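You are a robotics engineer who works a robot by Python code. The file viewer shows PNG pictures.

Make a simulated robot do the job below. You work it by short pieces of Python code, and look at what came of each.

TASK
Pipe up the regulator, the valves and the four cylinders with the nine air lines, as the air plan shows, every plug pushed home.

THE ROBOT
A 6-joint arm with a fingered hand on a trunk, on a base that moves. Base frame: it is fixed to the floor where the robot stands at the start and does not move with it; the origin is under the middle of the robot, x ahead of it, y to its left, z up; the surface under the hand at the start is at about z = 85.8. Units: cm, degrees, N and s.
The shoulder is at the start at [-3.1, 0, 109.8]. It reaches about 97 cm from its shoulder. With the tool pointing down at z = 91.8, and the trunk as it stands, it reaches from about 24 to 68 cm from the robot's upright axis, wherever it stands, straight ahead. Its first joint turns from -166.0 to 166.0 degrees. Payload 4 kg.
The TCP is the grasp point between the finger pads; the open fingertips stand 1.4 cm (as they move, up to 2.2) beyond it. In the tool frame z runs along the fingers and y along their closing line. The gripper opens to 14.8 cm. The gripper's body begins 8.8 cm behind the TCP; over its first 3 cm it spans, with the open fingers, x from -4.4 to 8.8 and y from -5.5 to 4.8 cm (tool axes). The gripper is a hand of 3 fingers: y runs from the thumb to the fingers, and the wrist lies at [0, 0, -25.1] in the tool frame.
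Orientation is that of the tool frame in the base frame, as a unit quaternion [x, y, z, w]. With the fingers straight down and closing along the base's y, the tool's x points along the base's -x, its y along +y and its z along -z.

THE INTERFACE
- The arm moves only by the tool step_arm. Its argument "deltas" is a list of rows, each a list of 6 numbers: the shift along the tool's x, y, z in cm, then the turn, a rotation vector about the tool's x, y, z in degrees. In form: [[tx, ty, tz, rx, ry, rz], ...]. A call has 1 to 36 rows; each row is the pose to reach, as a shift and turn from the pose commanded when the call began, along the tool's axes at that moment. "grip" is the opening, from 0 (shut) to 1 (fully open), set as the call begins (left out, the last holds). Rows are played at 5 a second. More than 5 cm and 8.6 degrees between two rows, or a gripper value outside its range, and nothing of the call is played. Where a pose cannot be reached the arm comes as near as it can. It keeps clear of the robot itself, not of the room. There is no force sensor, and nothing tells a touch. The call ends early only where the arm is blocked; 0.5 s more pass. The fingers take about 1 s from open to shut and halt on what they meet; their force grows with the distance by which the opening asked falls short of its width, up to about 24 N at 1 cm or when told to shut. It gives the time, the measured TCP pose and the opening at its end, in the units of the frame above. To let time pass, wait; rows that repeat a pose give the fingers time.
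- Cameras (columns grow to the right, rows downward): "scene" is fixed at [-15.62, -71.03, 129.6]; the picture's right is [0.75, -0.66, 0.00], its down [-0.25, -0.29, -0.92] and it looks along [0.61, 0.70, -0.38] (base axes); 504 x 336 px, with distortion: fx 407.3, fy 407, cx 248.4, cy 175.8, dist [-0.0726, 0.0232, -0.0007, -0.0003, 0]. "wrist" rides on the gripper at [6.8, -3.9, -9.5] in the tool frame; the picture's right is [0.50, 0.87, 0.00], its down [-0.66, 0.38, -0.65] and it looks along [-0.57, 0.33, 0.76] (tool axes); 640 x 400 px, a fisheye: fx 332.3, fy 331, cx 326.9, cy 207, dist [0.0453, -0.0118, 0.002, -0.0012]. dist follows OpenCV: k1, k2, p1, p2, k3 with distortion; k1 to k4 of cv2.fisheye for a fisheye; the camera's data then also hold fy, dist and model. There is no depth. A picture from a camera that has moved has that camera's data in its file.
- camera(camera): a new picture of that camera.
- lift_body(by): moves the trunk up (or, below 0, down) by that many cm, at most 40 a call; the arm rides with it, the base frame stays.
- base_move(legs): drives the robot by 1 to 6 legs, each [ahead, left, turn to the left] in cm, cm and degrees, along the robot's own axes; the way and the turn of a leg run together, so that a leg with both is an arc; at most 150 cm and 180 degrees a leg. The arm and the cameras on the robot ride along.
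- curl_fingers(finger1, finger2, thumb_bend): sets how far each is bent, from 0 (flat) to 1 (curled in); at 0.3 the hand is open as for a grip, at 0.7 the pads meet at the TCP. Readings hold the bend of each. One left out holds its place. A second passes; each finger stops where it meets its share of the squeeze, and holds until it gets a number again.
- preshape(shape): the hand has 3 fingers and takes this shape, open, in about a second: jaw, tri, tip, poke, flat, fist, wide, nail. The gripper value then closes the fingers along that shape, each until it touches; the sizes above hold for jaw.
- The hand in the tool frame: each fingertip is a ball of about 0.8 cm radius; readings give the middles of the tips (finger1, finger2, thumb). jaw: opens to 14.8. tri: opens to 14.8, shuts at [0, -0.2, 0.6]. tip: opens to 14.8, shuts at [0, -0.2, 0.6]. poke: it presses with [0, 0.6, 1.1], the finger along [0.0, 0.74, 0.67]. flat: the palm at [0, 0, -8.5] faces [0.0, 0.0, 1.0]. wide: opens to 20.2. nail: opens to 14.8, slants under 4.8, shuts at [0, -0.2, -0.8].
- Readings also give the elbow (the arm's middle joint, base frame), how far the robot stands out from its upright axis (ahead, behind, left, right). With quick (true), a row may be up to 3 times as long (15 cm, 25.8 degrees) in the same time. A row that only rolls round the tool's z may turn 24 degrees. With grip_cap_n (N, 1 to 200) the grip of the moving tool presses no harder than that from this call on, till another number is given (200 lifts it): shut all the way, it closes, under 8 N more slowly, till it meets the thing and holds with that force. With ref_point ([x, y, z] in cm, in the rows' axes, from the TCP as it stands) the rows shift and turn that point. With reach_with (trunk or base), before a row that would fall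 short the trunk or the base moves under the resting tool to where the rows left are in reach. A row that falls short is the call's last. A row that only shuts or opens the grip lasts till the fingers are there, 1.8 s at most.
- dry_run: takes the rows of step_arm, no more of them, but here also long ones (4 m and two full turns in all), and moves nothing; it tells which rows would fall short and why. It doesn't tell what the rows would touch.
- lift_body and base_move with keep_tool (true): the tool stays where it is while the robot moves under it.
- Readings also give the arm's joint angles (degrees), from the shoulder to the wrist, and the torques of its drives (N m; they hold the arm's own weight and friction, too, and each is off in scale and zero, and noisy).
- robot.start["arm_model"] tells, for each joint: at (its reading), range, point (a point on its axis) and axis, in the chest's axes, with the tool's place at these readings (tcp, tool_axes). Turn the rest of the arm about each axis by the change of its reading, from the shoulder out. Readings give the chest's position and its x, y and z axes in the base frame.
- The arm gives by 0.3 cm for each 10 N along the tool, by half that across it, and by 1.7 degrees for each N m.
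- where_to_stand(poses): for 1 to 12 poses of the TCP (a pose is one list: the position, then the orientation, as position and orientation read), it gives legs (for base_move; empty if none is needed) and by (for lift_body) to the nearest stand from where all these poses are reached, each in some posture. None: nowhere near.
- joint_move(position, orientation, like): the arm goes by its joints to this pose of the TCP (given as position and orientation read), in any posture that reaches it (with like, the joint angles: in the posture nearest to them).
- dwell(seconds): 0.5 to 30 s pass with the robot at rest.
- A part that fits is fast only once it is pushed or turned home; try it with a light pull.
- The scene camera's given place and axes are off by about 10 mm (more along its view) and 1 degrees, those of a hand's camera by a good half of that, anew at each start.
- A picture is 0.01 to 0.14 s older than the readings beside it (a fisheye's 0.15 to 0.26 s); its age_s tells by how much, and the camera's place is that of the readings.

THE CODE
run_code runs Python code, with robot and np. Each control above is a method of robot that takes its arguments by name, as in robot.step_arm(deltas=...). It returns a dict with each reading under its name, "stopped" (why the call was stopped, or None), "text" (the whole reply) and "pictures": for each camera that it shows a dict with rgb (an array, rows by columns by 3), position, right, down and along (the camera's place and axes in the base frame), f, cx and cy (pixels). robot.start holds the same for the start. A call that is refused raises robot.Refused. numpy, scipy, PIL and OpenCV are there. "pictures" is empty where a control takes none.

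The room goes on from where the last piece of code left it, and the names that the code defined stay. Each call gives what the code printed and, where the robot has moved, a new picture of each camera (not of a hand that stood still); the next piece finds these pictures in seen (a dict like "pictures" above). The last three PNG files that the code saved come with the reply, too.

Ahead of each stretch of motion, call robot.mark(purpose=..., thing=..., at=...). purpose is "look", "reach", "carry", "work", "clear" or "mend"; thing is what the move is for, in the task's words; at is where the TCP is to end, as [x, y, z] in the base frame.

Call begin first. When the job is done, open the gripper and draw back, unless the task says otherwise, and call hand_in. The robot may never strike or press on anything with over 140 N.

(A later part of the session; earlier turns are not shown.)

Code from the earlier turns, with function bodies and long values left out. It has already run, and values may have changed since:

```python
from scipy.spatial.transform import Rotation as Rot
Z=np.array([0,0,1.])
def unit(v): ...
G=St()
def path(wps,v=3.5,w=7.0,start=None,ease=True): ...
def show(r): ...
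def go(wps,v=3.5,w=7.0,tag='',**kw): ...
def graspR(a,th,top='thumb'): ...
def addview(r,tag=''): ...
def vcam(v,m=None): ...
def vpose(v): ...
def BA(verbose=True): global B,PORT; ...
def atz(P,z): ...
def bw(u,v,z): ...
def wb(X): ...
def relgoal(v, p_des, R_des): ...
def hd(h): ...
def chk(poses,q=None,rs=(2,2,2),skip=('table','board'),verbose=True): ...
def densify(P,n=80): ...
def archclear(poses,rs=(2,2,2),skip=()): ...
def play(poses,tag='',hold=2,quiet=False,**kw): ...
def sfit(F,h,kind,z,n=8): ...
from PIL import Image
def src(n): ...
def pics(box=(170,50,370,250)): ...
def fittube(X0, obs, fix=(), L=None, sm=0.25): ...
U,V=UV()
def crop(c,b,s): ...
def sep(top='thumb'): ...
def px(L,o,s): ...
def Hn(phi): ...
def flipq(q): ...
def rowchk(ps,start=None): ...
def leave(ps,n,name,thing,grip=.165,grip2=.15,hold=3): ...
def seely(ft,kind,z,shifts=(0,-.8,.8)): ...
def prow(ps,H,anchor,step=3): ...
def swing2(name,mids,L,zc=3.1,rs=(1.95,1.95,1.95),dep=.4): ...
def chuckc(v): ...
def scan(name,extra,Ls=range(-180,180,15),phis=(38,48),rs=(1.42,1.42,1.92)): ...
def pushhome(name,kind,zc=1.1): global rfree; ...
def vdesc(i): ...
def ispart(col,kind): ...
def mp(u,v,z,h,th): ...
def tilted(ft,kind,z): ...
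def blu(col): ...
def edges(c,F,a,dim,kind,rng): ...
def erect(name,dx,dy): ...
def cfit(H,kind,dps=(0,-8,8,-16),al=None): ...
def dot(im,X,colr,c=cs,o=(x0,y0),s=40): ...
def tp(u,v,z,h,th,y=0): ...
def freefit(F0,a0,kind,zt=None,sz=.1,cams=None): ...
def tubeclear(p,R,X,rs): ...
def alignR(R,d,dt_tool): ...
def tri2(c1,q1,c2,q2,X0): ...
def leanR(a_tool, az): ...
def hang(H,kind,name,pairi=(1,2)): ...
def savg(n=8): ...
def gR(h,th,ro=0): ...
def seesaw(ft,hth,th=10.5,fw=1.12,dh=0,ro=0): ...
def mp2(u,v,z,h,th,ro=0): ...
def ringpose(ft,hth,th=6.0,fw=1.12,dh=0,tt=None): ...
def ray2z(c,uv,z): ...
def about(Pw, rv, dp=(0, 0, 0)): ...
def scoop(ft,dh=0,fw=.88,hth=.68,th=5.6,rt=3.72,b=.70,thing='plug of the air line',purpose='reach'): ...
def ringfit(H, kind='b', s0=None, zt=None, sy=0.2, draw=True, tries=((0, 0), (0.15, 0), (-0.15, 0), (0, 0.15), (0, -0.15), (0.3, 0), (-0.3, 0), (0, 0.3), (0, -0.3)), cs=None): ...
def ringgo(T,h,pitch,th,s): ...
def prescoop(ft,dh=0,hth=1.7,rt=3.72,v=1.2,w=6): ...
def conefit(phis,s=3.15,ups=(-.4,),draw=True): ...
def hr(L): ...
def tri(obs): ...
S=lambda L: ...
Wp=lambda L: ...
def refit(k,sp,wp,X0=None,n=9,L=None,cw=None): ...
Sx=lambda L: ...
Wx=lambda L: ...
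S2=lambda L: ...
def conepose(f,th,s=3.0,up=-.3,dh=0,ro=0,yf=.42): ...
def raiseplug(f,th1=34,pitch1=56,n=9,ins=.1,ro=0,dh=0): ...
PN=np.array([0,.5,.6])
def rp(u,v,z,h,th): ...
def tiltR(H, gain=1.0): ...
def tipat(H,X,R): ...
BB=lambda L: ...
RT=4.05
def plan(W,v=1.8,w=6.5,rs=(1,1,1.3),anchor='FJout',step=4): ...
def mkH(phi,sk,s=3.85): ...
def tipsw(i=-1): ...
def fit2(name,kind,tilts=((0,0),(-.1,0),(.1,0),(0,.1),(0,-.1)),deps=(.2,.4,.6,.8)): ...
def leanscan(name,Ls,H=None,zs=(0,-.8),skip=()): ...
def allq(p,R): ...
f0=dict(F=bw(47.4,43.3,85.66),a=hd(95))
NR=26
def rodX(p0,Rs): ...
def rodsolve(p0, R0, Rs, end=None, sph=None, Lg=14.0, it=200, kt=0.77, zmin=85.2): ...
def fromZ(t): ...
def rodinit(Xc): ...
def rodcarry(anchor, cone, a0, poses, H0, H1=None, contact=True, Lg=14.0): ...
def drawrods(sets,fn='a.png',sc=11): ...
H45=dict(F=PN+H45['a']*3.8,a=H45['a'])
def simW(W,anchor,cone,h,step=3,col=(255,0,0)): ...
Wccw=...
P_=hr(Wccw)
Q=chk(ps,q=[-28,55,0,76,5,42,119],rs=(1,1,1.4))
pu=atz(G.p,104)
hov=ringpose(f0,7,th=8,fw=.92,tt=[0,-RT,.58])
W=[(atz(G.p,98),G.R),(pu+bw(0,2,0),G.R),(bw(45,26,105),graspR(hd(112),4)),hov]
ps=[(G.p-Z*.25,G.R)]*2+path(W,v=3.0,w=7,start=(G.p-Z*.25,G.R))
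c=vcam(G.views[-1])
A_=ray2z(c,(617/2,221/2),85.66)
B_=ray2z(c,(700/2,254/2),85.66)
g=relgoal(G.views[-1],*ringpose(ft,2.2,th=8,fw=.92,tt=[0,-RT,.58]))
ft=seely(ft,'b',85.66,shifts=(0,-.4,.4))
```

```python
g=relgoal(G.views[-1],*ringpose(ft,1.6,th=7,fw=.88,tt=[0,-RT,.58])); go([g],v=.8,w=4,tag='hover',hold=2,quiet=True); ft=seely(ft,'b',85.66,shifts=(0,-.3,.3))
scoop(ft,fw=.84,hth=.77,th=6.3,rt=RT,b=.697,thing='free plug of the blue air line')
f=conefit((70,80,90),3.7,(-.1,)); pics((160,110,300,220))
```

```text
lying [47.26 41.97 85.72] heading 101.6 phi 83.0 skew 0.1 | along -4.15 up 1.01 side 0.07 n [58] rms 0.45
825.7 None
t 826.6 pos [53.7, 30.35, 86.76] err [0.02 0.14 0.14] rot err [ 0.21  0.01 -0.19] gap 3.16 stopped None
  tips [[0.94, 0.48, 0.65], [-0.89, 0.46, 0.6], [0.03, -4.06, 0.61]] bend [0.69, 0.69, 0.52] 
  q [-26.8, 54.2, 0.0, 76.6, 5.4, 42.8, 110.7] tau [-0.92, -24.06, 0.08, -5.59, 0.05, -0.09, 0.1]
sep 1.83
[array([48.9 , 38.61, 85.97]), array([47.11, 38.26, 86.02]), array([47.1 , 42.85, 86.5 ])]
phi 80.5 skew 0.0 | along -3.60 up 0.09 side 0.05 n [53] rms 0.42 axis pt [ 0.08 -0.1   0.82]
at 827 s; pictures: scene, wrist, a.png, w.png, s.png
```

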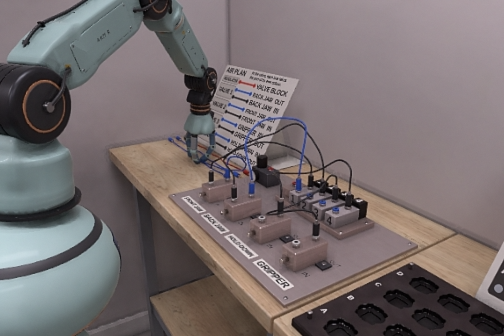

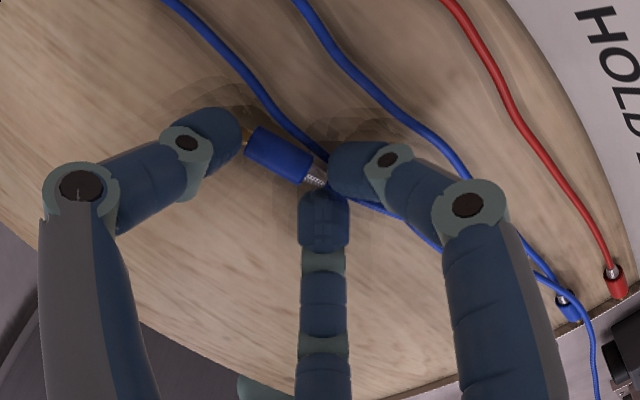

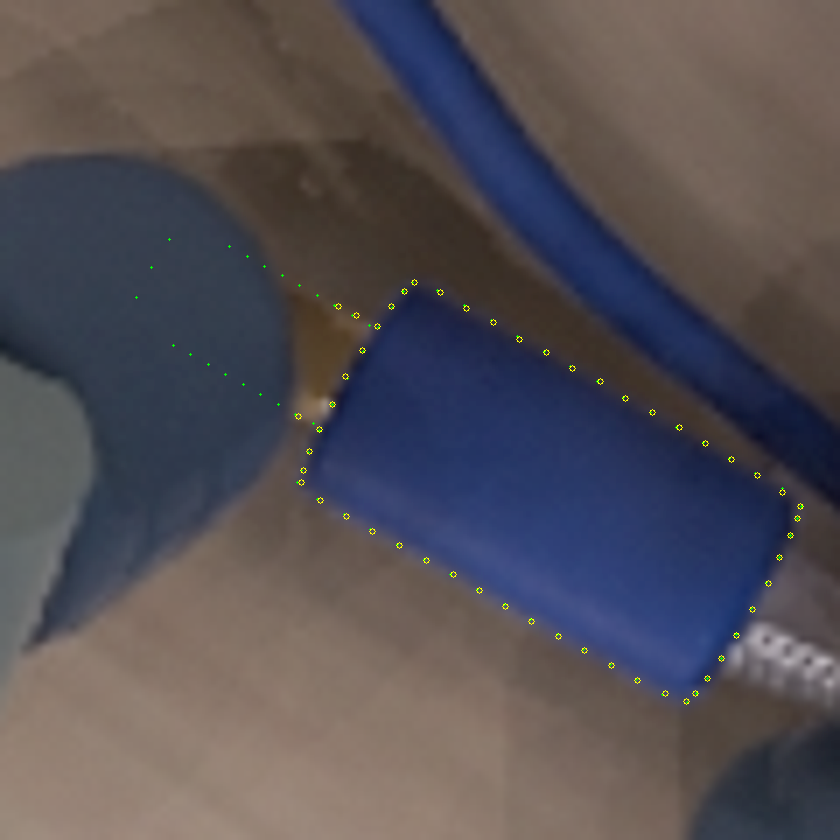

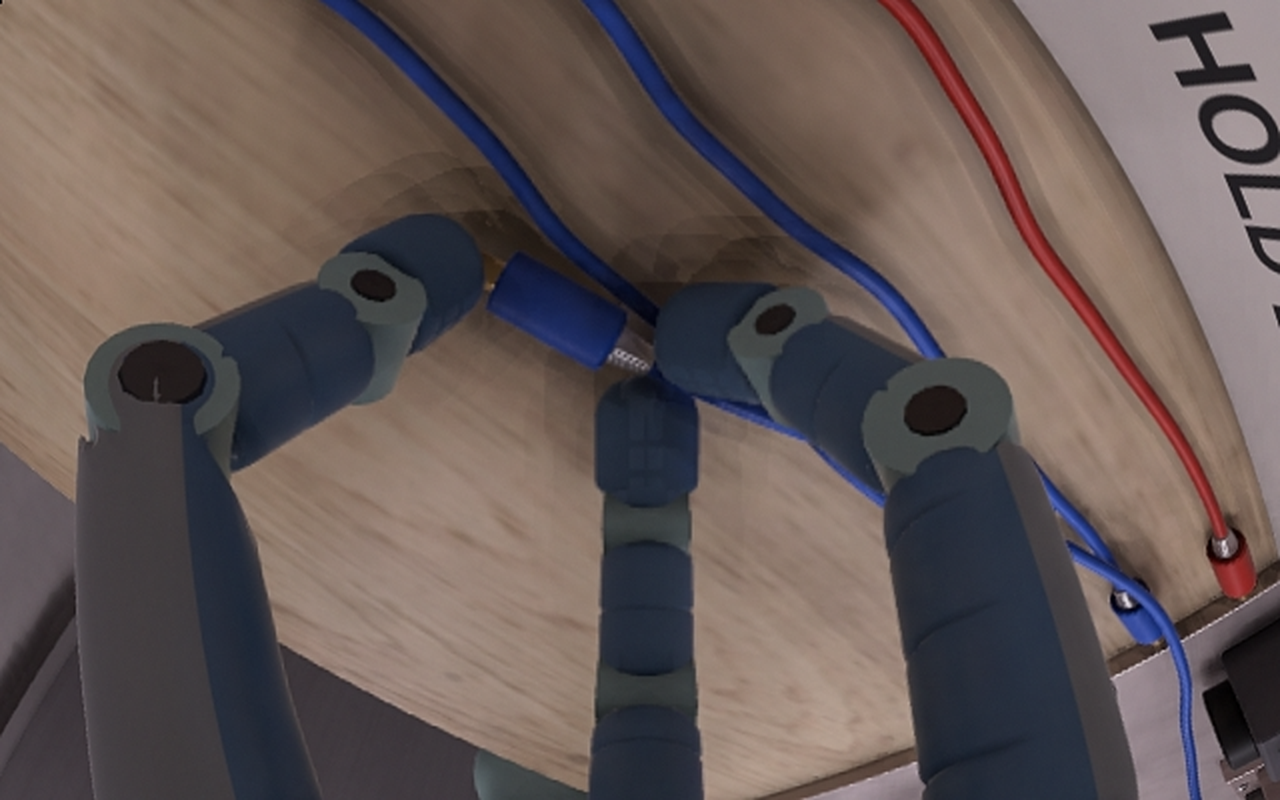

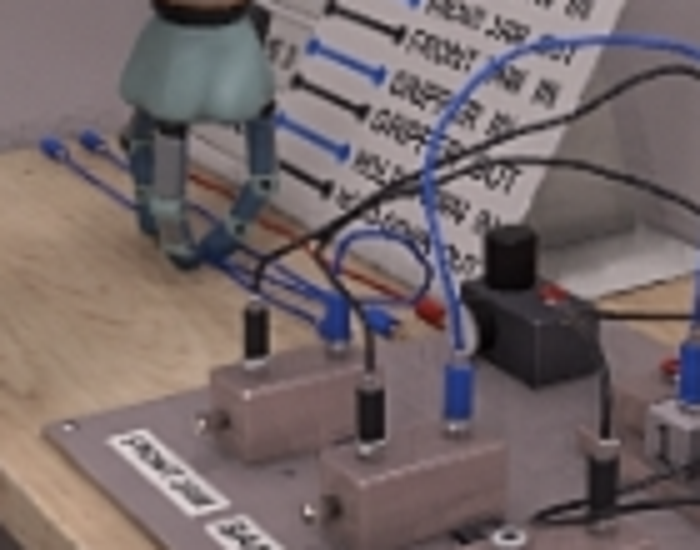

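```python
robot.mark(purpose='carry',thing='blue air line to valve 2',at=(PORT['v2b']+Z*5.5).tolist())
go([(G.p+Z*4.5+bw(0,-.5,0),G.R)],v=1.2,tag='lift',hold=1,quiet=True); print(sep())
r=robot.curl_fingers(thumb_bend=.672); G.r=r; r=play([(G.p,G.R)],tag='rest',hold=0) if False else None
addview(G.r,'rest'); show(G.r); print(sep()); f=conefit((35,45,55),3.7,(-.1,)); pics((160,110,300,220))
```

```text
1.83
t 829.0 pos [53.49, 29.99, 91.05] err [-0.11  0.27 -0.07] rot err [ 0.21  0.01 -0.19] gap 0.69 stopped None
  tips [[0.94, 0.48, 0.65], [-0.89, 0.46, 0.6], [-0.1, -1.46, 0.61]] bend [0.69, 0.69, 0.67] 
  q [-26.6, 49.4, 0.0, 78.0, 5.1, 46.1, 110.9] tau [-0.75, -24.14, 0.04, -6.41, 0.07, -0.11, 0.04]
1.83
phi 50.2 skew -10.6 | along -3.87 up 0.22 side 0.07 n [33] rms 0.72 axis pt [-0.07 -0.05  1.35]
at 829 s; pictures: scene, wrist, a.png, w.png, s.png
```

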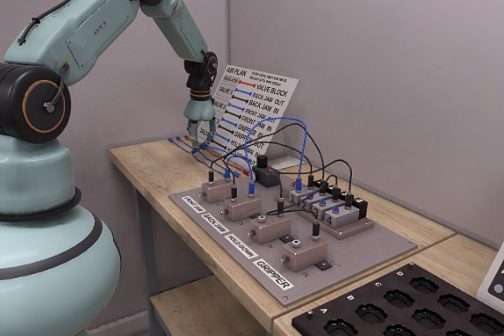

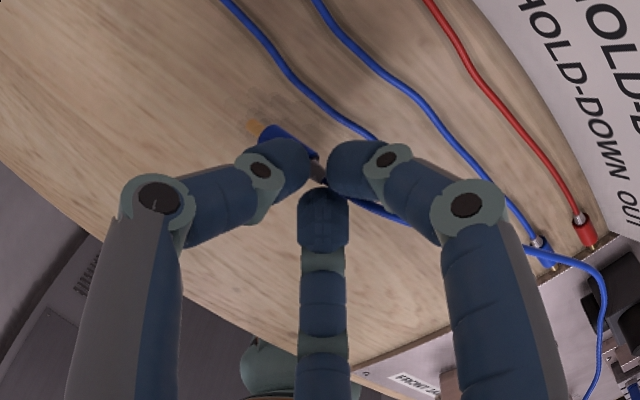

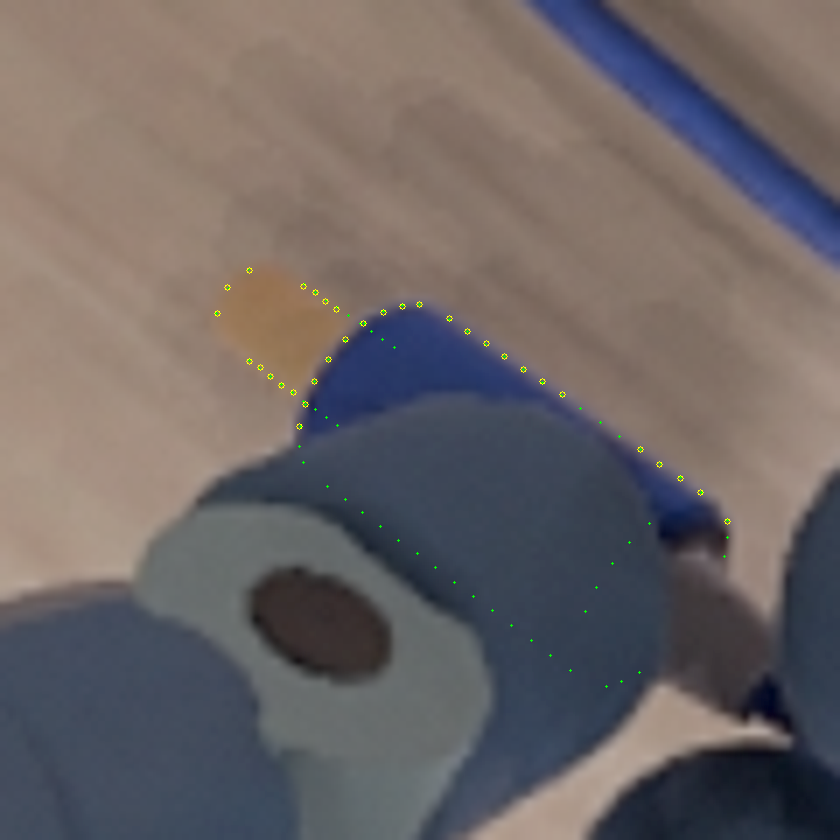

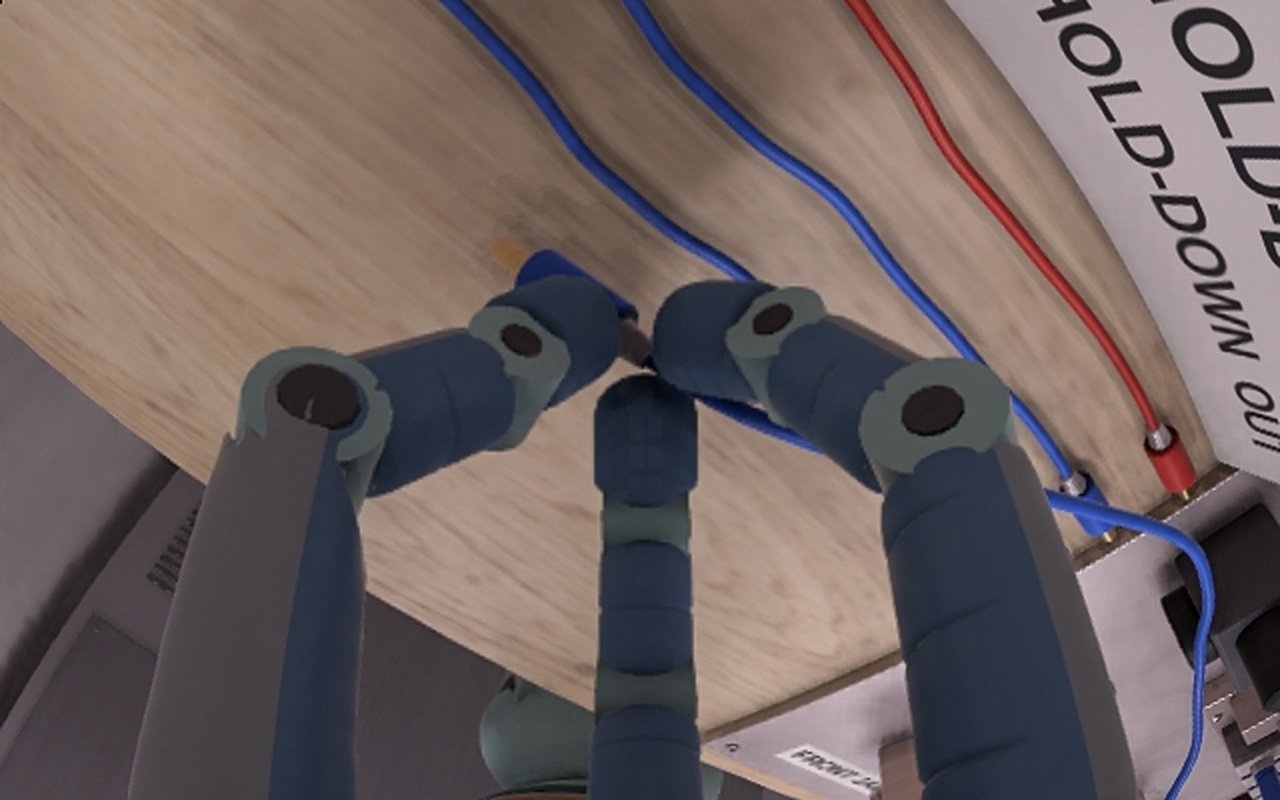

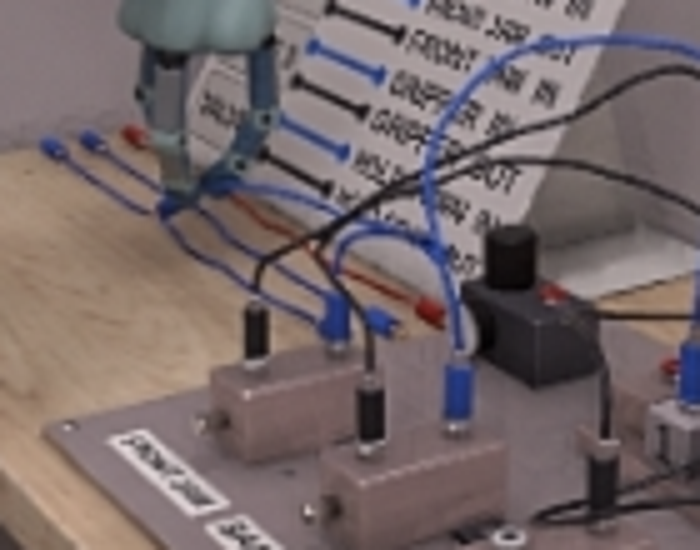

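```python
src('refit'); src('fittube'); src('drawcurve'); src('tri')
import inspect
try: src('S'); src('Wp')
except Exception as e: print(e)
cs=savg(24); Image.fromarray(crop(cs,(180,125,280,195),14)).save('s.png')
```

```text
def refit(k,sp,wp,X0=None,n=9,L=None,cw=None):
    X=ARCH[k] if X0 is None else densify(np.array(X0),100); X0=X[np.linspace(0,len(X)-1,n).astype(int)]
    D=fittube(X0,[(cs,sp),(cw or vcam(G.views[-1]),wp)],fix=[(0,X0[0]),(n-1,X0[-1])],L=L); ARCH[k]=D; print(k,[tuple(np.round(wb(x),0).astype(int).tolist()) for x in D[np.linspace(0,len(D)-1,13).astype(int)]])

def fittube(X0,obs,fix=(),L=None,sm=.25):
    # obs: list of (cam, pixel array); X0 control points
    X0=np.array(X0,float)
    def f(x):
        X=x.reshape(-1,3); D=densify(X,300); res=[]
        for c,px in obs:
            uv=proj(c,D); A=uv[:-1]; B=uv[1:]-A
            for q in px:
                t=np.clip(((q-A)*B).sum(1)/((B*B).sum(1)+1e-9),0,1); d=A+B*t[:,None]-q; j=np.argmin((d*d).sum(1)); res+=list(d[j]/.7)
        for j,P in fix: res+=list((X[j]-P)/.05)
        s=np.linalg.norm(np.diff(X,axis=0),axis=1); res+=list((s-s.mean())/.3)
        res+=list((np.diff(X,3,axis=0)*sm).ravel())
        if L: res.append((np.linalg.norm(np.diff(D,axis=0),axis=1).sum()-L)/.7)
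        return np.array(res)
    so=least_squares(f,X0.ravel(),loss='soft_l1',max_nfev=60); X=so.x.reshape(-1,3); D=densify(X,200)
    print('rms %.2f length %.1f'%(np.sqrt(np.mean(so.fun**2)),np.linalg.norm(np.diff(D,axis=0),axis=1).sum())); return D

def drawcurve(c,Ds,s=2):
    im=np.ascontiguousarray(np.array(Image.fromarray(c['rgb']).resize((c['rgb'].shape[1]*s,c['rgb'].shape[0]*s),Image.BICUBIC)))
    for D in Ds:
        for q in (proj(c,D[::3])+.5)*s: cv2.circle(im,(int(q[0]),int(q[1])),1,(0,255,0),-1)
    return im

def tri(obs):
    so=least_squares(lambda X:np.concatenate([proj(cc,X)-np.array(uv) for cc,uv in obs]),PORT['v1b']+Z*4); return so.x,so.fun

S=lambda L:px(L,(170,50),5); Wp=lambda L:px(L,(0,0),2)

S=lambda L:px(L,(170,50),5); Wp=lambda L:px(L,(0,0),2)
at 829 s; pictures: s.png
```

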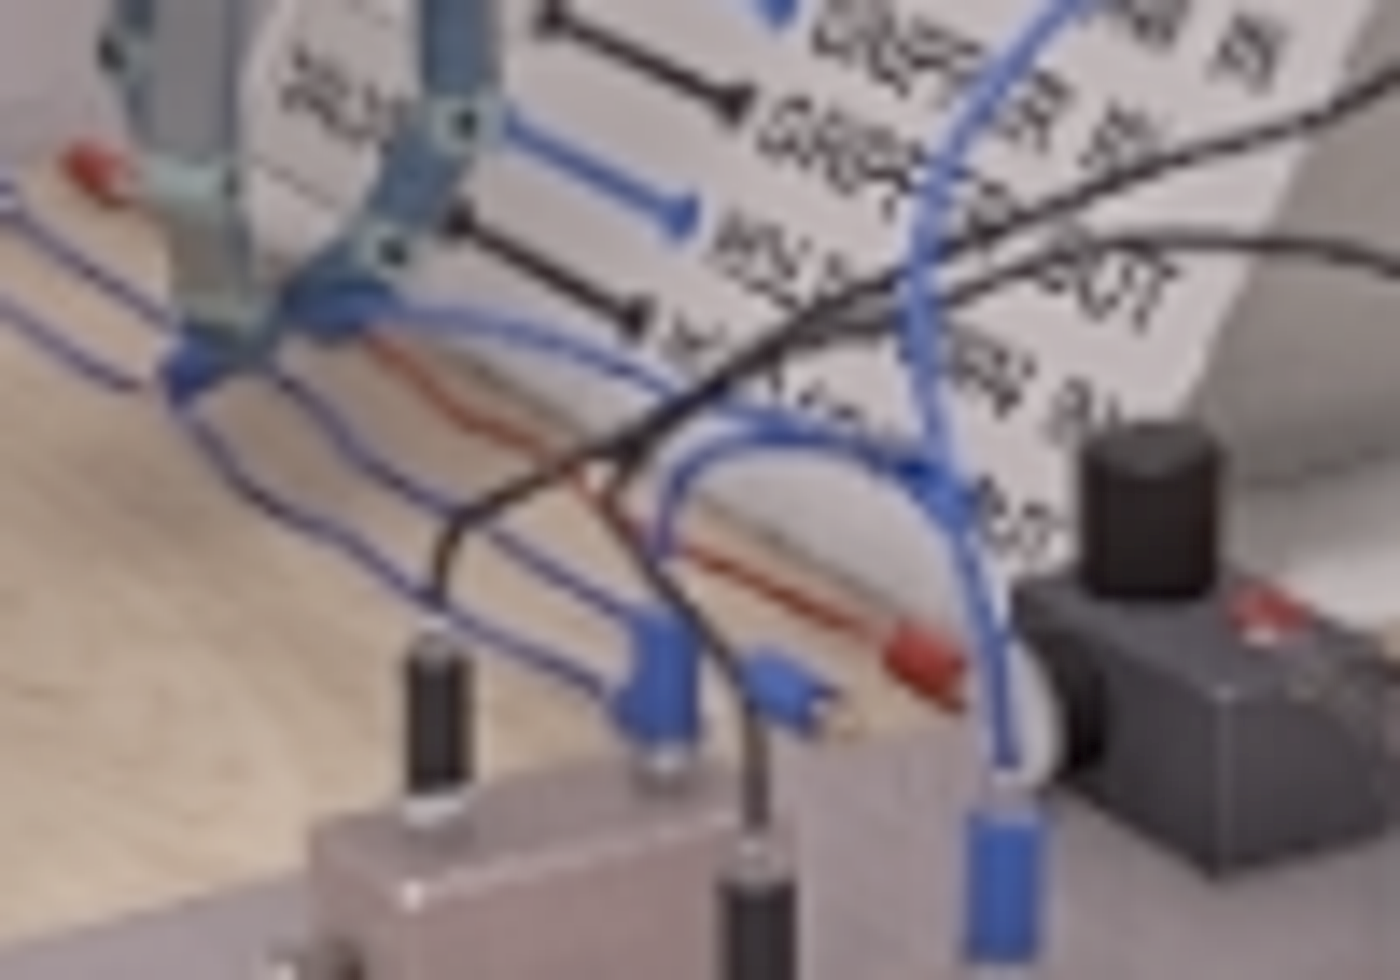

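```python
sp=px([(662,545),(680,480),(740,443),(810,438),(900,465),(955,510),(860,450),(760,415),(660,380),(560,340),(460,318),(380,312)],(180,125),14)
wp=Wp([(1170,795),(1198,730),(1203,660),(1208,590),(1190,545),(1140,520),(1055,500),(810,442),(760,420),(720,405)])
p,R=vpose(G.views[-1]); pin=p+R.apply(PN)
X0=densify(np.array([PORT['FJout']+Z*3.25,bw(44,10.8,96.5),bw(49,12,95),bw(53,17,92),bw(51,26,91),bw(49,33,91.5),pin]),100); X0=X0[np.linspace(0,99,10).astype(int)]
D=fittube(X0,[(cs,sp),(vcam(G.views[-1]),wp)],fix=[(0,X0[0]),(9,X0[-1])],L=38.5)
Dn=D[np.linspace(0,len(D)-1,14).astype(int)]; print(np.round([wb(x) for x in Dn],1))
def rodtw(anchor,D,R,H,tw,Lg,kt=.77):
    Rs=rodinit(D); R0=fromZ(Z); Rs=Rs*Rot.from_rotvec(np.outer((np.arange(NR)+.5)/NR*np.radians(tw),Z)); Re=Rs[-1]
    t=Re.apply(Z); aw=R.apply(H['a']); w=np.cross(t,aw); Re=Rot.from_rotvec(unit(w)*np.arccos(np.clip(t@aw,-1,1)))*Re
    Rs,o=rodsolve(D[0],R0,Rs,(D[-1],Re),Lg=Lg,it=400,kt=kt); return Rs,Re,o
sets=[(D,(255,0,0),4)]
for Lg in (6,7,8,9):
    for tw in (-200,-140,-70,0,70,140,200):
        Rs,Re,o=rodtw('FJout',D,R,mkH(65,0),tw,Lg); e=np.linalg.norm(o['X'][:,None]-D[None],axis=2).min(1); print(Lg,tw,'tw %.0f'%o['tw'],'err %.1f'%np.sqrt((e**2).mean()),np.round(wb(o['X'][8])),np.round(wb(o['X'][13])))
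        if Lg==7: sets.append((o['X'],(0,160,0),1))
drawrods(sets)
```

```text
rms 0.30 length 38.3
[[42.6 10.8 94.1]
 [44.8 12.8 95.2]
 [47.4 13.  94.7]
 [49.9 13.  93.2]
 [52.  14.1 91.1]
 [53.  16.3 89.8]
 [53.6 19.2 89.6]
 [54.3 22.1 90.1]
 [54.1 24.9 90.3]
 [53.1 27.6 90.4]
 [51.9 30.3 90.8]
 [50.6 32.9 91. ]
 [49.2 35.3 90.9]
 [47.9 38.  90.3]]
6 -200 tw 4 err 7.8 [39. 18. 91.] [41. 22. 85.]
6 -140 tw -108 err 3.6 [48. 16. 91.] [51. 21. 85.]
6 -70 tw -71 err 3.5 [49. 16. 91.] [51. 20. 86.]
6 0 tw -21 err 3.6 [50. 15. 91.] [51. 20. 86.]
6 70 tw 34 err 3.7 [50. 15. 91.] [51. 20. 86.]
6 140 tw 91 err 3.8 [50. 15. 90.] [50. 20. 86.]
6 200 tw 141 err 3.9 [50. 15. 90.] [50. 20. 86.]
7 -200 tw -3 err 7.7 [39. 18. 92.] [41. 22. 86.]
7 -140 tw -107 err 3.6 [48. 17. 92.] [51. 21. 86.]
7 -70 tw -68 err 3.4 [49. 16. 92.] [51. 21. 86.]
7 0 tw -17 err 3.4 [50. 16. 92.] [51. 20. 86.]
7 70 tw 38 err 3.4 [50. 15. 92.] [51. 20. 86.]
7 140 tw 95 err 3.4 [50. 15. 92.] [51. 20. 86.]
7 200 tw 145 err 3.7 [50. 15. 91.] [50. 20. 86.]
8 -200 tw -1 err 7.8 [38. 18. 93.] [40. 22. 88.]
8 -140 tw -128 err 2.6 [50. 17. 94.] [52. 21. 88.]
8 -70 tw -83 err 2.2 [50. 16. 94.] [53. 20. 89.]
8 0 tw -27 err 2.2 [51. 15. 94.] [53. 20. 89.]
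8 70 tw 32 err 2.2 [51. 15. 94.] [53. 20. 89.]
8 140 tw 93 err 2.3 [51. 15. 94.] [52. 20. 89.]
8 200 tw 145 err 2.4 [51. 14. 94.] [52. 20. 89.]
9 -200 tw -197 err 2.8 [50. 16. 97.] [54. 21. 93.]
9 -140 tw -147 err 2.9 [50. 16. 98.] [54. 21. 93.]
9 -70 tw -85 err 2.8 [51. 15. 97.] [54. 20. 93.]
9 0 tw -24 err 2.7 [51. 15. 97.] [54. 20. 93.]
9 70 tw 38 err 2.5 [51. 15. 97.] [53. 20. 92.]
9 140 tw 100 err 2.4 [51. 15. 96.] [53. 20. 92.]
9 200 tw 153 err 2.4 [51. 14. 96.] [53. 20. 91.]
at 829 s; pictures: a.png
```

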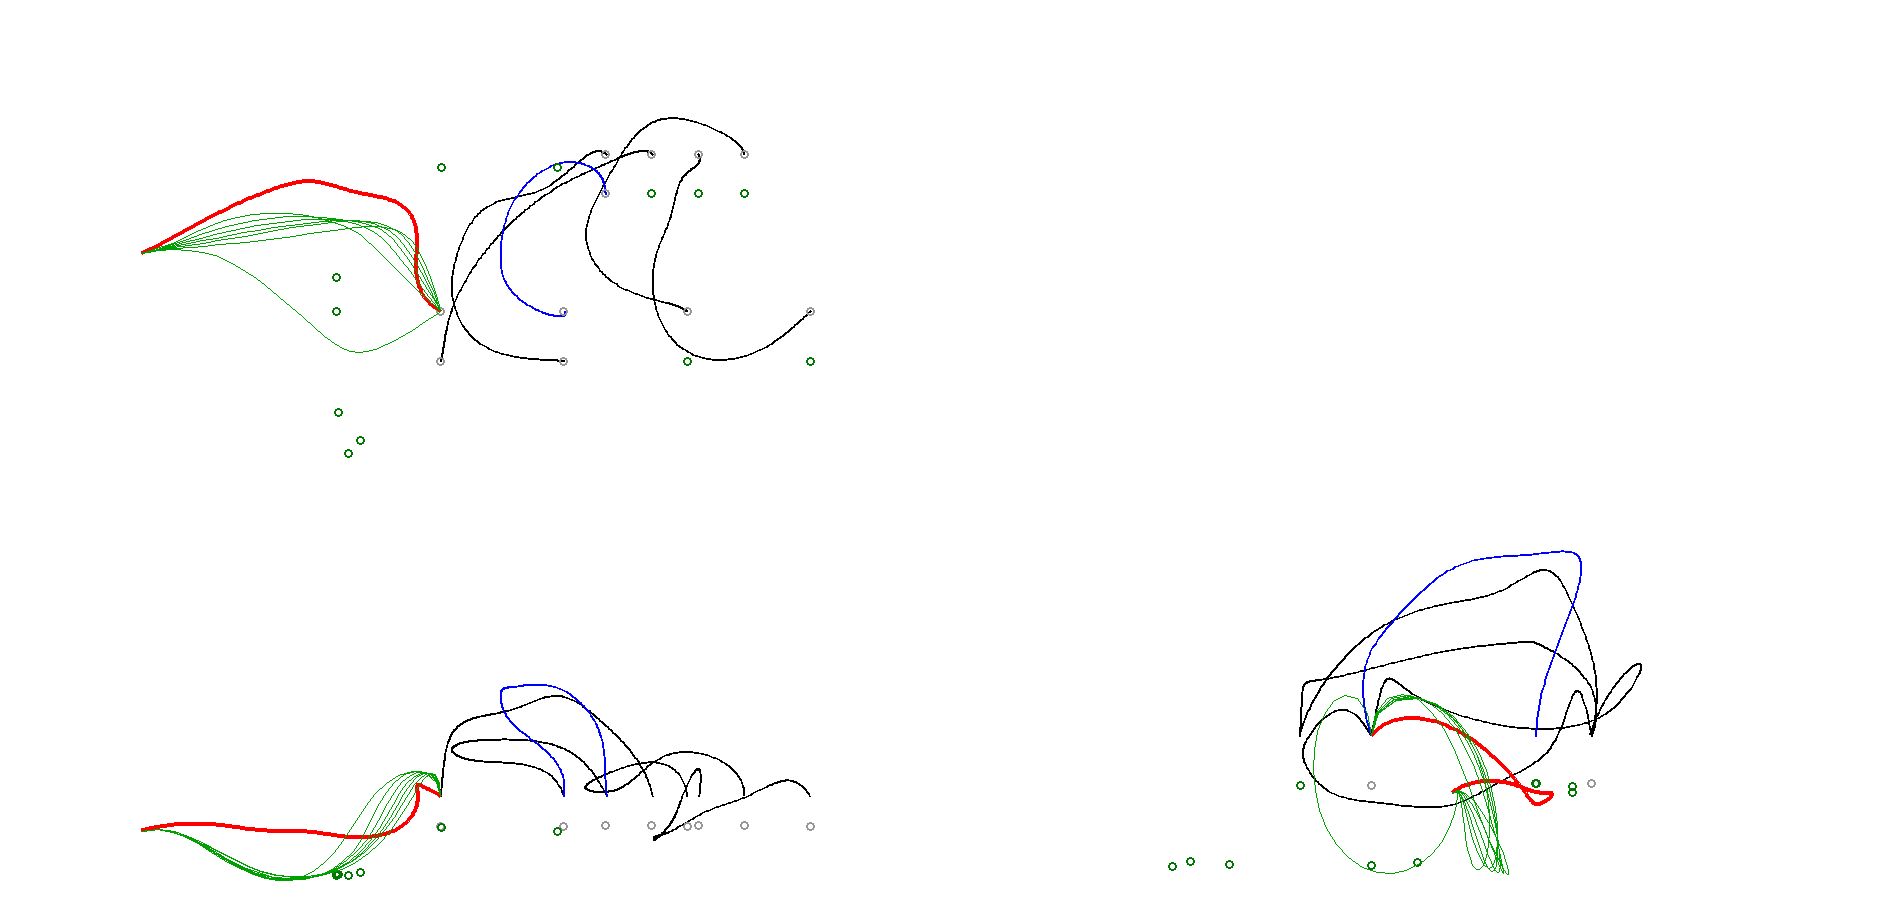

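```python
Hc=dict(F=PN+mkH(47,0)['a']*3.7,a=mkH(47,0)['a'])
W1=[(46.5,33,100,110,2),(41,23,112,145,0),(38,12,118,183,-5),(41,2,119,222,-12)]
ps=plan(W1,v=1.9,w=6.5)
play(ps,tag='carry',hold=1); print(sep()); pics((150,0,370,220))
```

```text
max row 1.9 cm 6.4 deg
rows 29 end q [ 13.  -3.   0. 112.  11.  59. -51.] min margin [138.  70.  99.  33. 153.  53.  62.] min q6 47 max step 11 err 0.02 clear ((5.85, 'cam', 'sign'), 0)
[(14.9, 'f2.2', 'B1', 27), (15.4, 'f2.1', 'K2', 15), (17.0, 'f2.1', 'K1', 12)]
0 tip [47.1 41.2 88.5] head 102 pitch -37 | anchor dist 27.6 az 79 plug (29.5, 'K2') (22.9, 'palm', 'K2')
4 tip [45.8 37.7 95. ] head 108 pitch -40 | anchor dist 24.3 az 80 plug (25.5, 'K1') (19.9, 'f2.0', 'K2')
8 tip [ 43.2  33.3 100.9] head 121 pitch -42 | anchor dist 22.1 az 83 plug (21.4, 'K2') (17.3, 'f2.0', 'K2')
12 tip [ 39.7  28.3 106.2] head 136 pitch -43 | anchor dist 21.5 az 92 plug (18.5, 'K2') (15.6, 'f2.1', 'K2')
16 tip [ 36.7  21.9 110.5] head 155 pitch -44 | anchor dist 22.1 az 107 plug (16.6, 'K2') (15.5, 'f2.1', 'K2')
20 tip [ 34.6  14.5 113.8] head 175 pitch -47 | anchor dist 23.8 az 146 plug (16.1, 'K2') (16.5, 'f2.2', 'K2')
24 tip [ 36.    6.6 114.8] head -160 pitch -51 | anchor dist 24.8 az -141 plug (15.2, 'B1') (15.3, 'f2.2', 'B1')
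28 tip [ 38.9   0.1 115. ] head -138 pitch -55 | anchor dist 26.3 az -101 plug (14.4, 'B1') (14.9, 'f2.2', 'B1')
t 835.5 pos [40.41, -4.98, 119.62] err [0.16 0.18 0.14] rot err [-0.01 -0.1   0.09] gap 0.56 stopped None
  tips [[0.94, 0.48, 0.65], [-0.89, 0.46, 0.6], [0.01, -1.38, 0.58]] bend [0.69, 0.69, 0.67] 
  q [12.8, -3.5, 0.0, 112.2, 11.1, 59.1, -50.2] tau [-0.13, -9.79, 0.07, -7.11, 0.03, -0.28, 0.11]
1.83
at 836 s; pictures: scene, wrist, w.png, s.png
```

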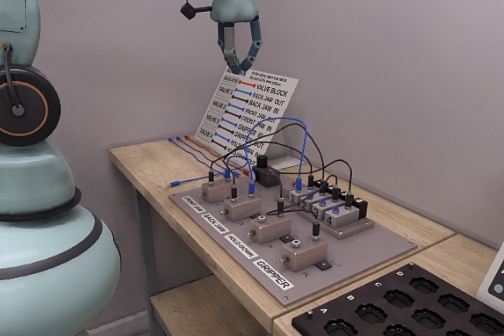

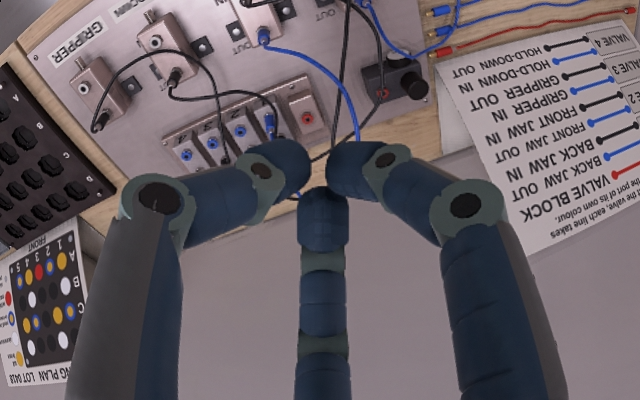

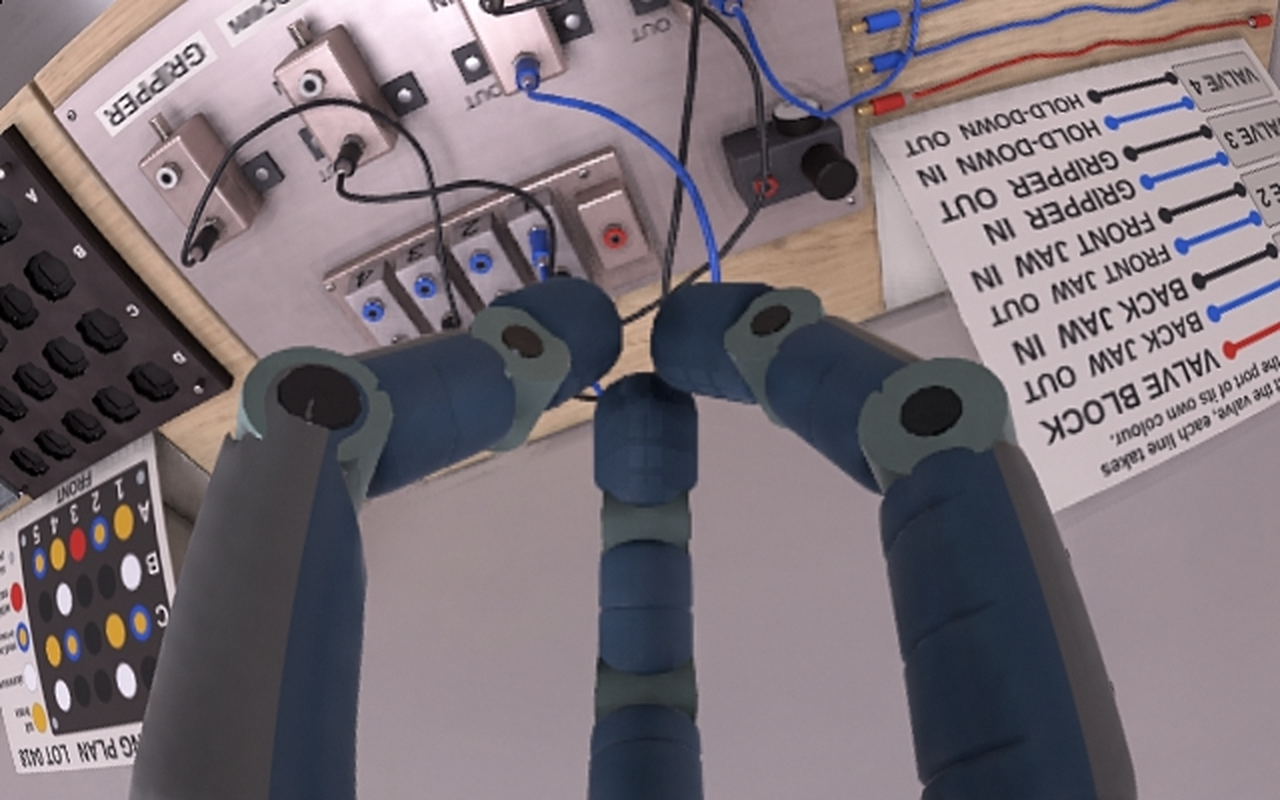

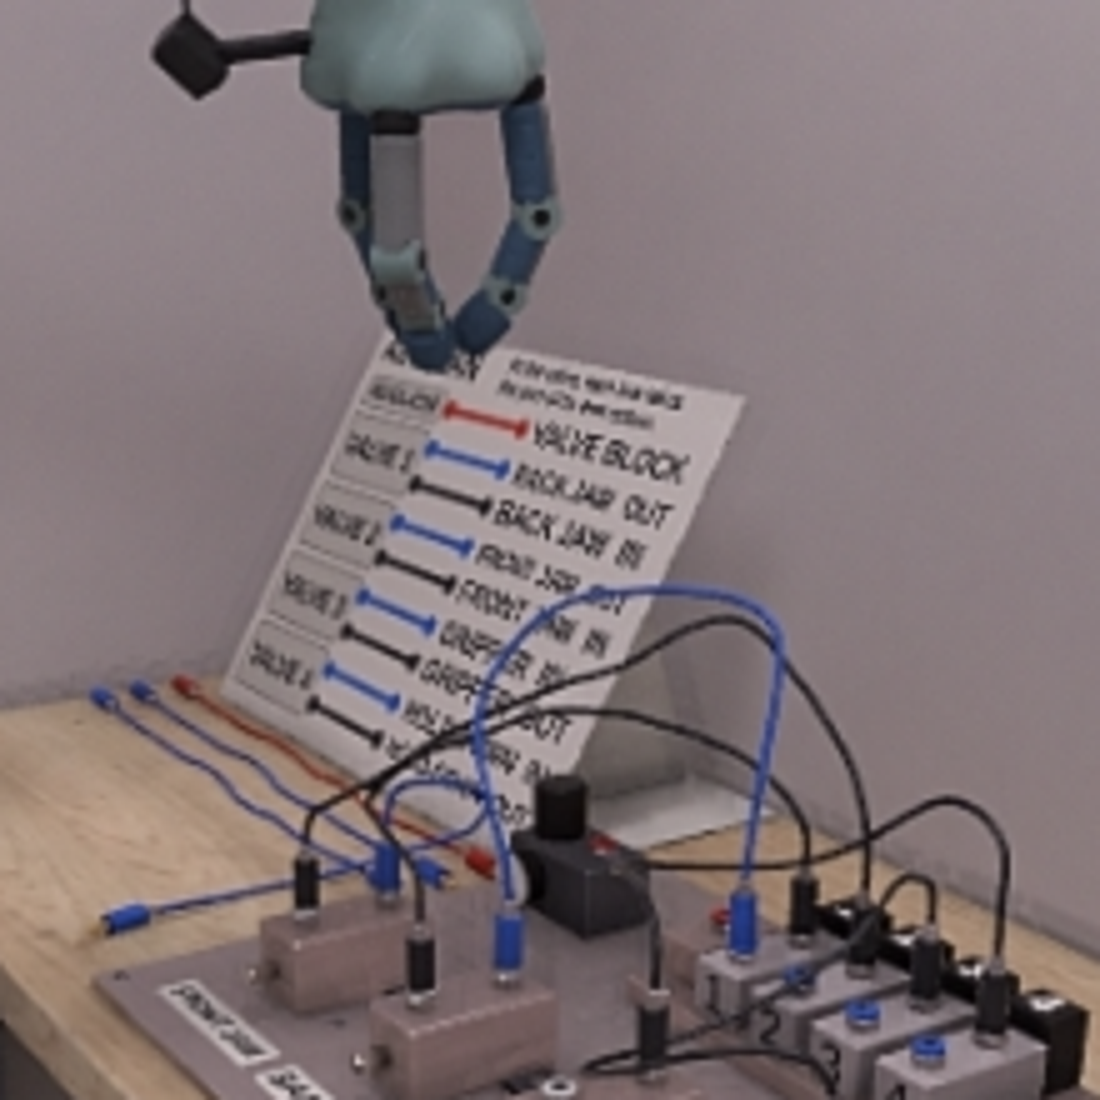

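```python
cs=savg(24); X=ray2z(cs,(150+122/5,920/5),85.66); X2=ray2z(cs,(150+200/5,902/5),85.3); print(wb(X),wb(X2))
a=unit(atz(X-X2,0)); h=np.degrees(np.arctan2(a@V,a@U)); ft=sfit(X+a*1.1,h,'b',85.66)
Image.fromarray(crop(cs,(160,145,270,205),12)).save('s.png')
hov=ringpose(ft,5,th=8,fw=.92,tt=[0,-RT,.58]); print(wb(hov[0]))
W=[(bw(37,14,112),graspR(hd(195),0)),(atz(hov[0],99),hov[1]),hov]; ps=path(W,v=3.5,w=7); rowchk(ps); chk(ps,rs=(1.8,1.8,4)); print(archclear(ps,rs=(1.8,1.8,4))[:2])
```

```text
[33.95 24.88 85.66] [39.   25.81 85.3 ]
scene: F [33.26 25.68 85.66] heading -160 [34] 0.26
[36.24 26.79 90.67]
max row 3.2 cm 6.5 deg
rows 14 end q [-25.  37.   0. 107.   0.  40.  14.] min margin [138.  80.  99.  31. 155.  57. 129.] min q6 40 max step 13 err 0.00 clear ((9.55, 'f2.1', 'FJfoot'), 13)
[(10.4, 'f2.1', 'K2', 6), (11.8, 'f2.1', 'B1', 4)]
at 836 s; pictures: c.png, s.png
```

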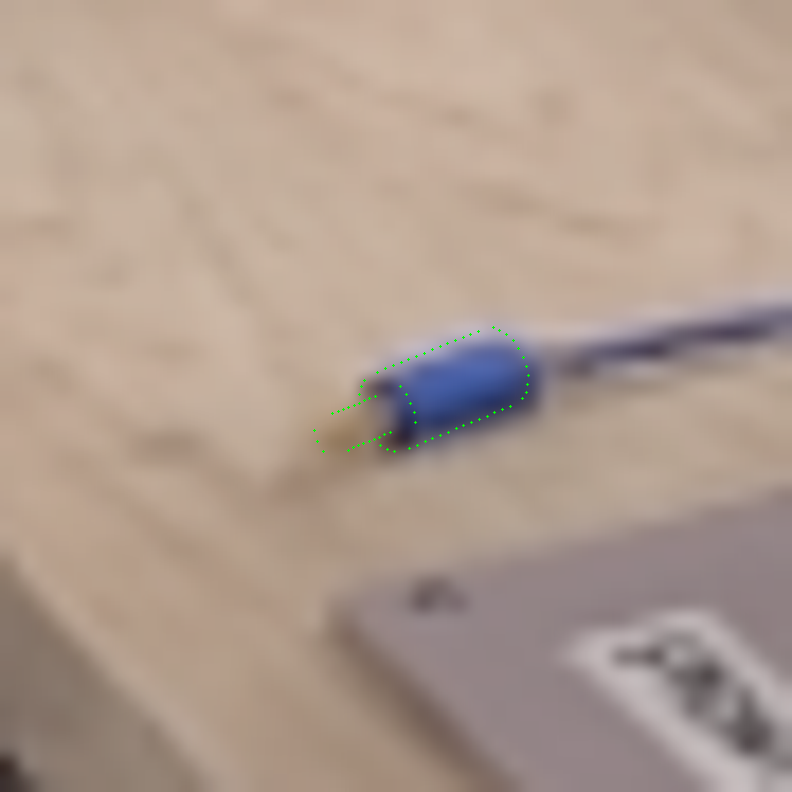

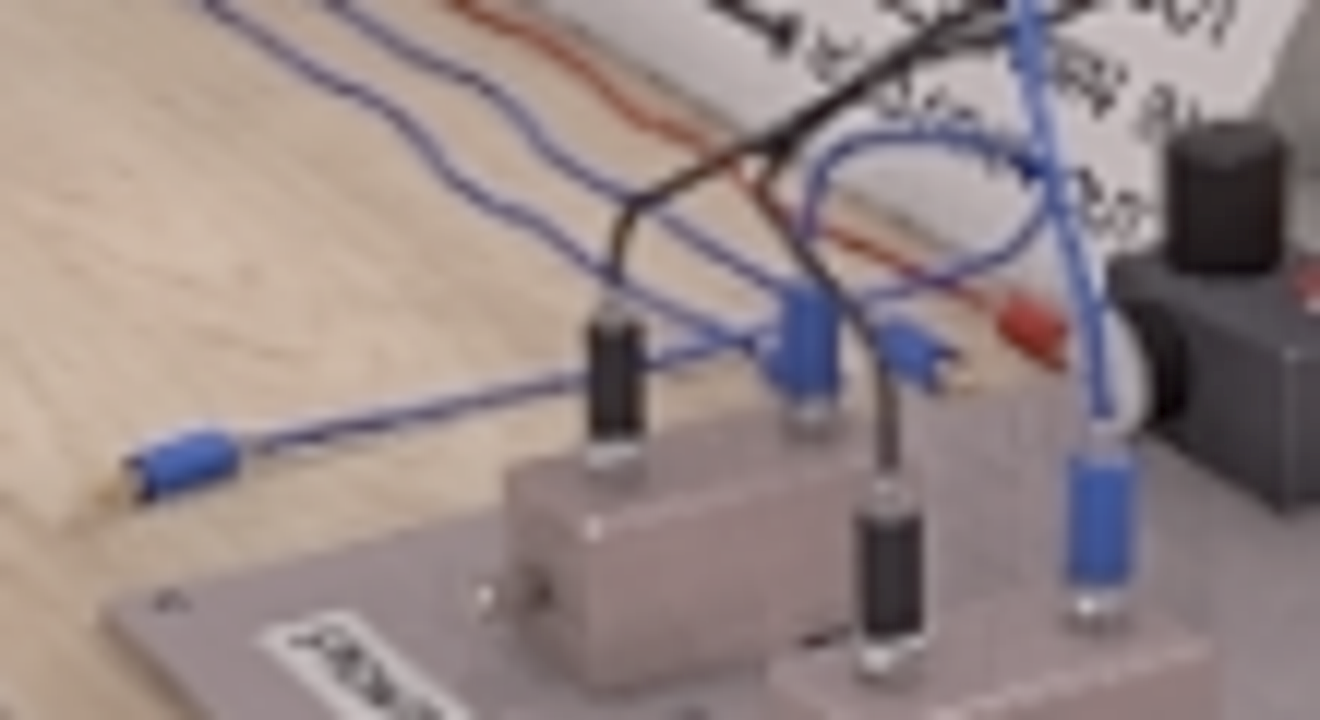

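```python
ft=dict(F=X+a*1.1+bw(0,.3,0),a=hd(190)); hov=ringpose(ft,4,th=8,fw=.92,tt=[0,-RT,.58])
W=[(bw(37,14,112),graspR(hd(200),0)),(atz(hov[0],98),hov[1]),hov]; ps=path(W,v=3.5,w=7)
robot.mark(purpose='mend',thing='fallen plug of the blue air line',at=hov[0].tolist())
robot.curl_fingers(finger1=.652,finger2=.652,thumb_bend=.525)
play(ps,tag='hover',hold=3); ft=seely(ft,'b',85.66,shifts=(0,-.5,.5,-1,1)); pics((150,110,290,220))
```

```text
t 840.0 pos [39.75, 19.36, 89.68] err [0.02 0.16 0.01] rot err [0.19 0.28 0.03] gap 3.69 stopped None
  tips [[1.49, 0.87, 0.54], [-1.55, 0.88, 0.53], [0.01, -4.11, 0.55]] bend [0.65, 0.65, 0.52] 
  q [-23.7, 37.0, 0.0, 108.8, 2.7, 37.8, 20.9] tau [-0.34, -19.86, -0.25, -4.06, -0.01, 0.05, 0.02]
lying [33.02 25.16 85.68] heading -171.0 phi 81.5 skew 1.0 | along -3.83 up 3.29 side 0.05 n [69] rms 0.45
at 840 s; pictures: scene, wrist, a.png, w.png, s.png
```

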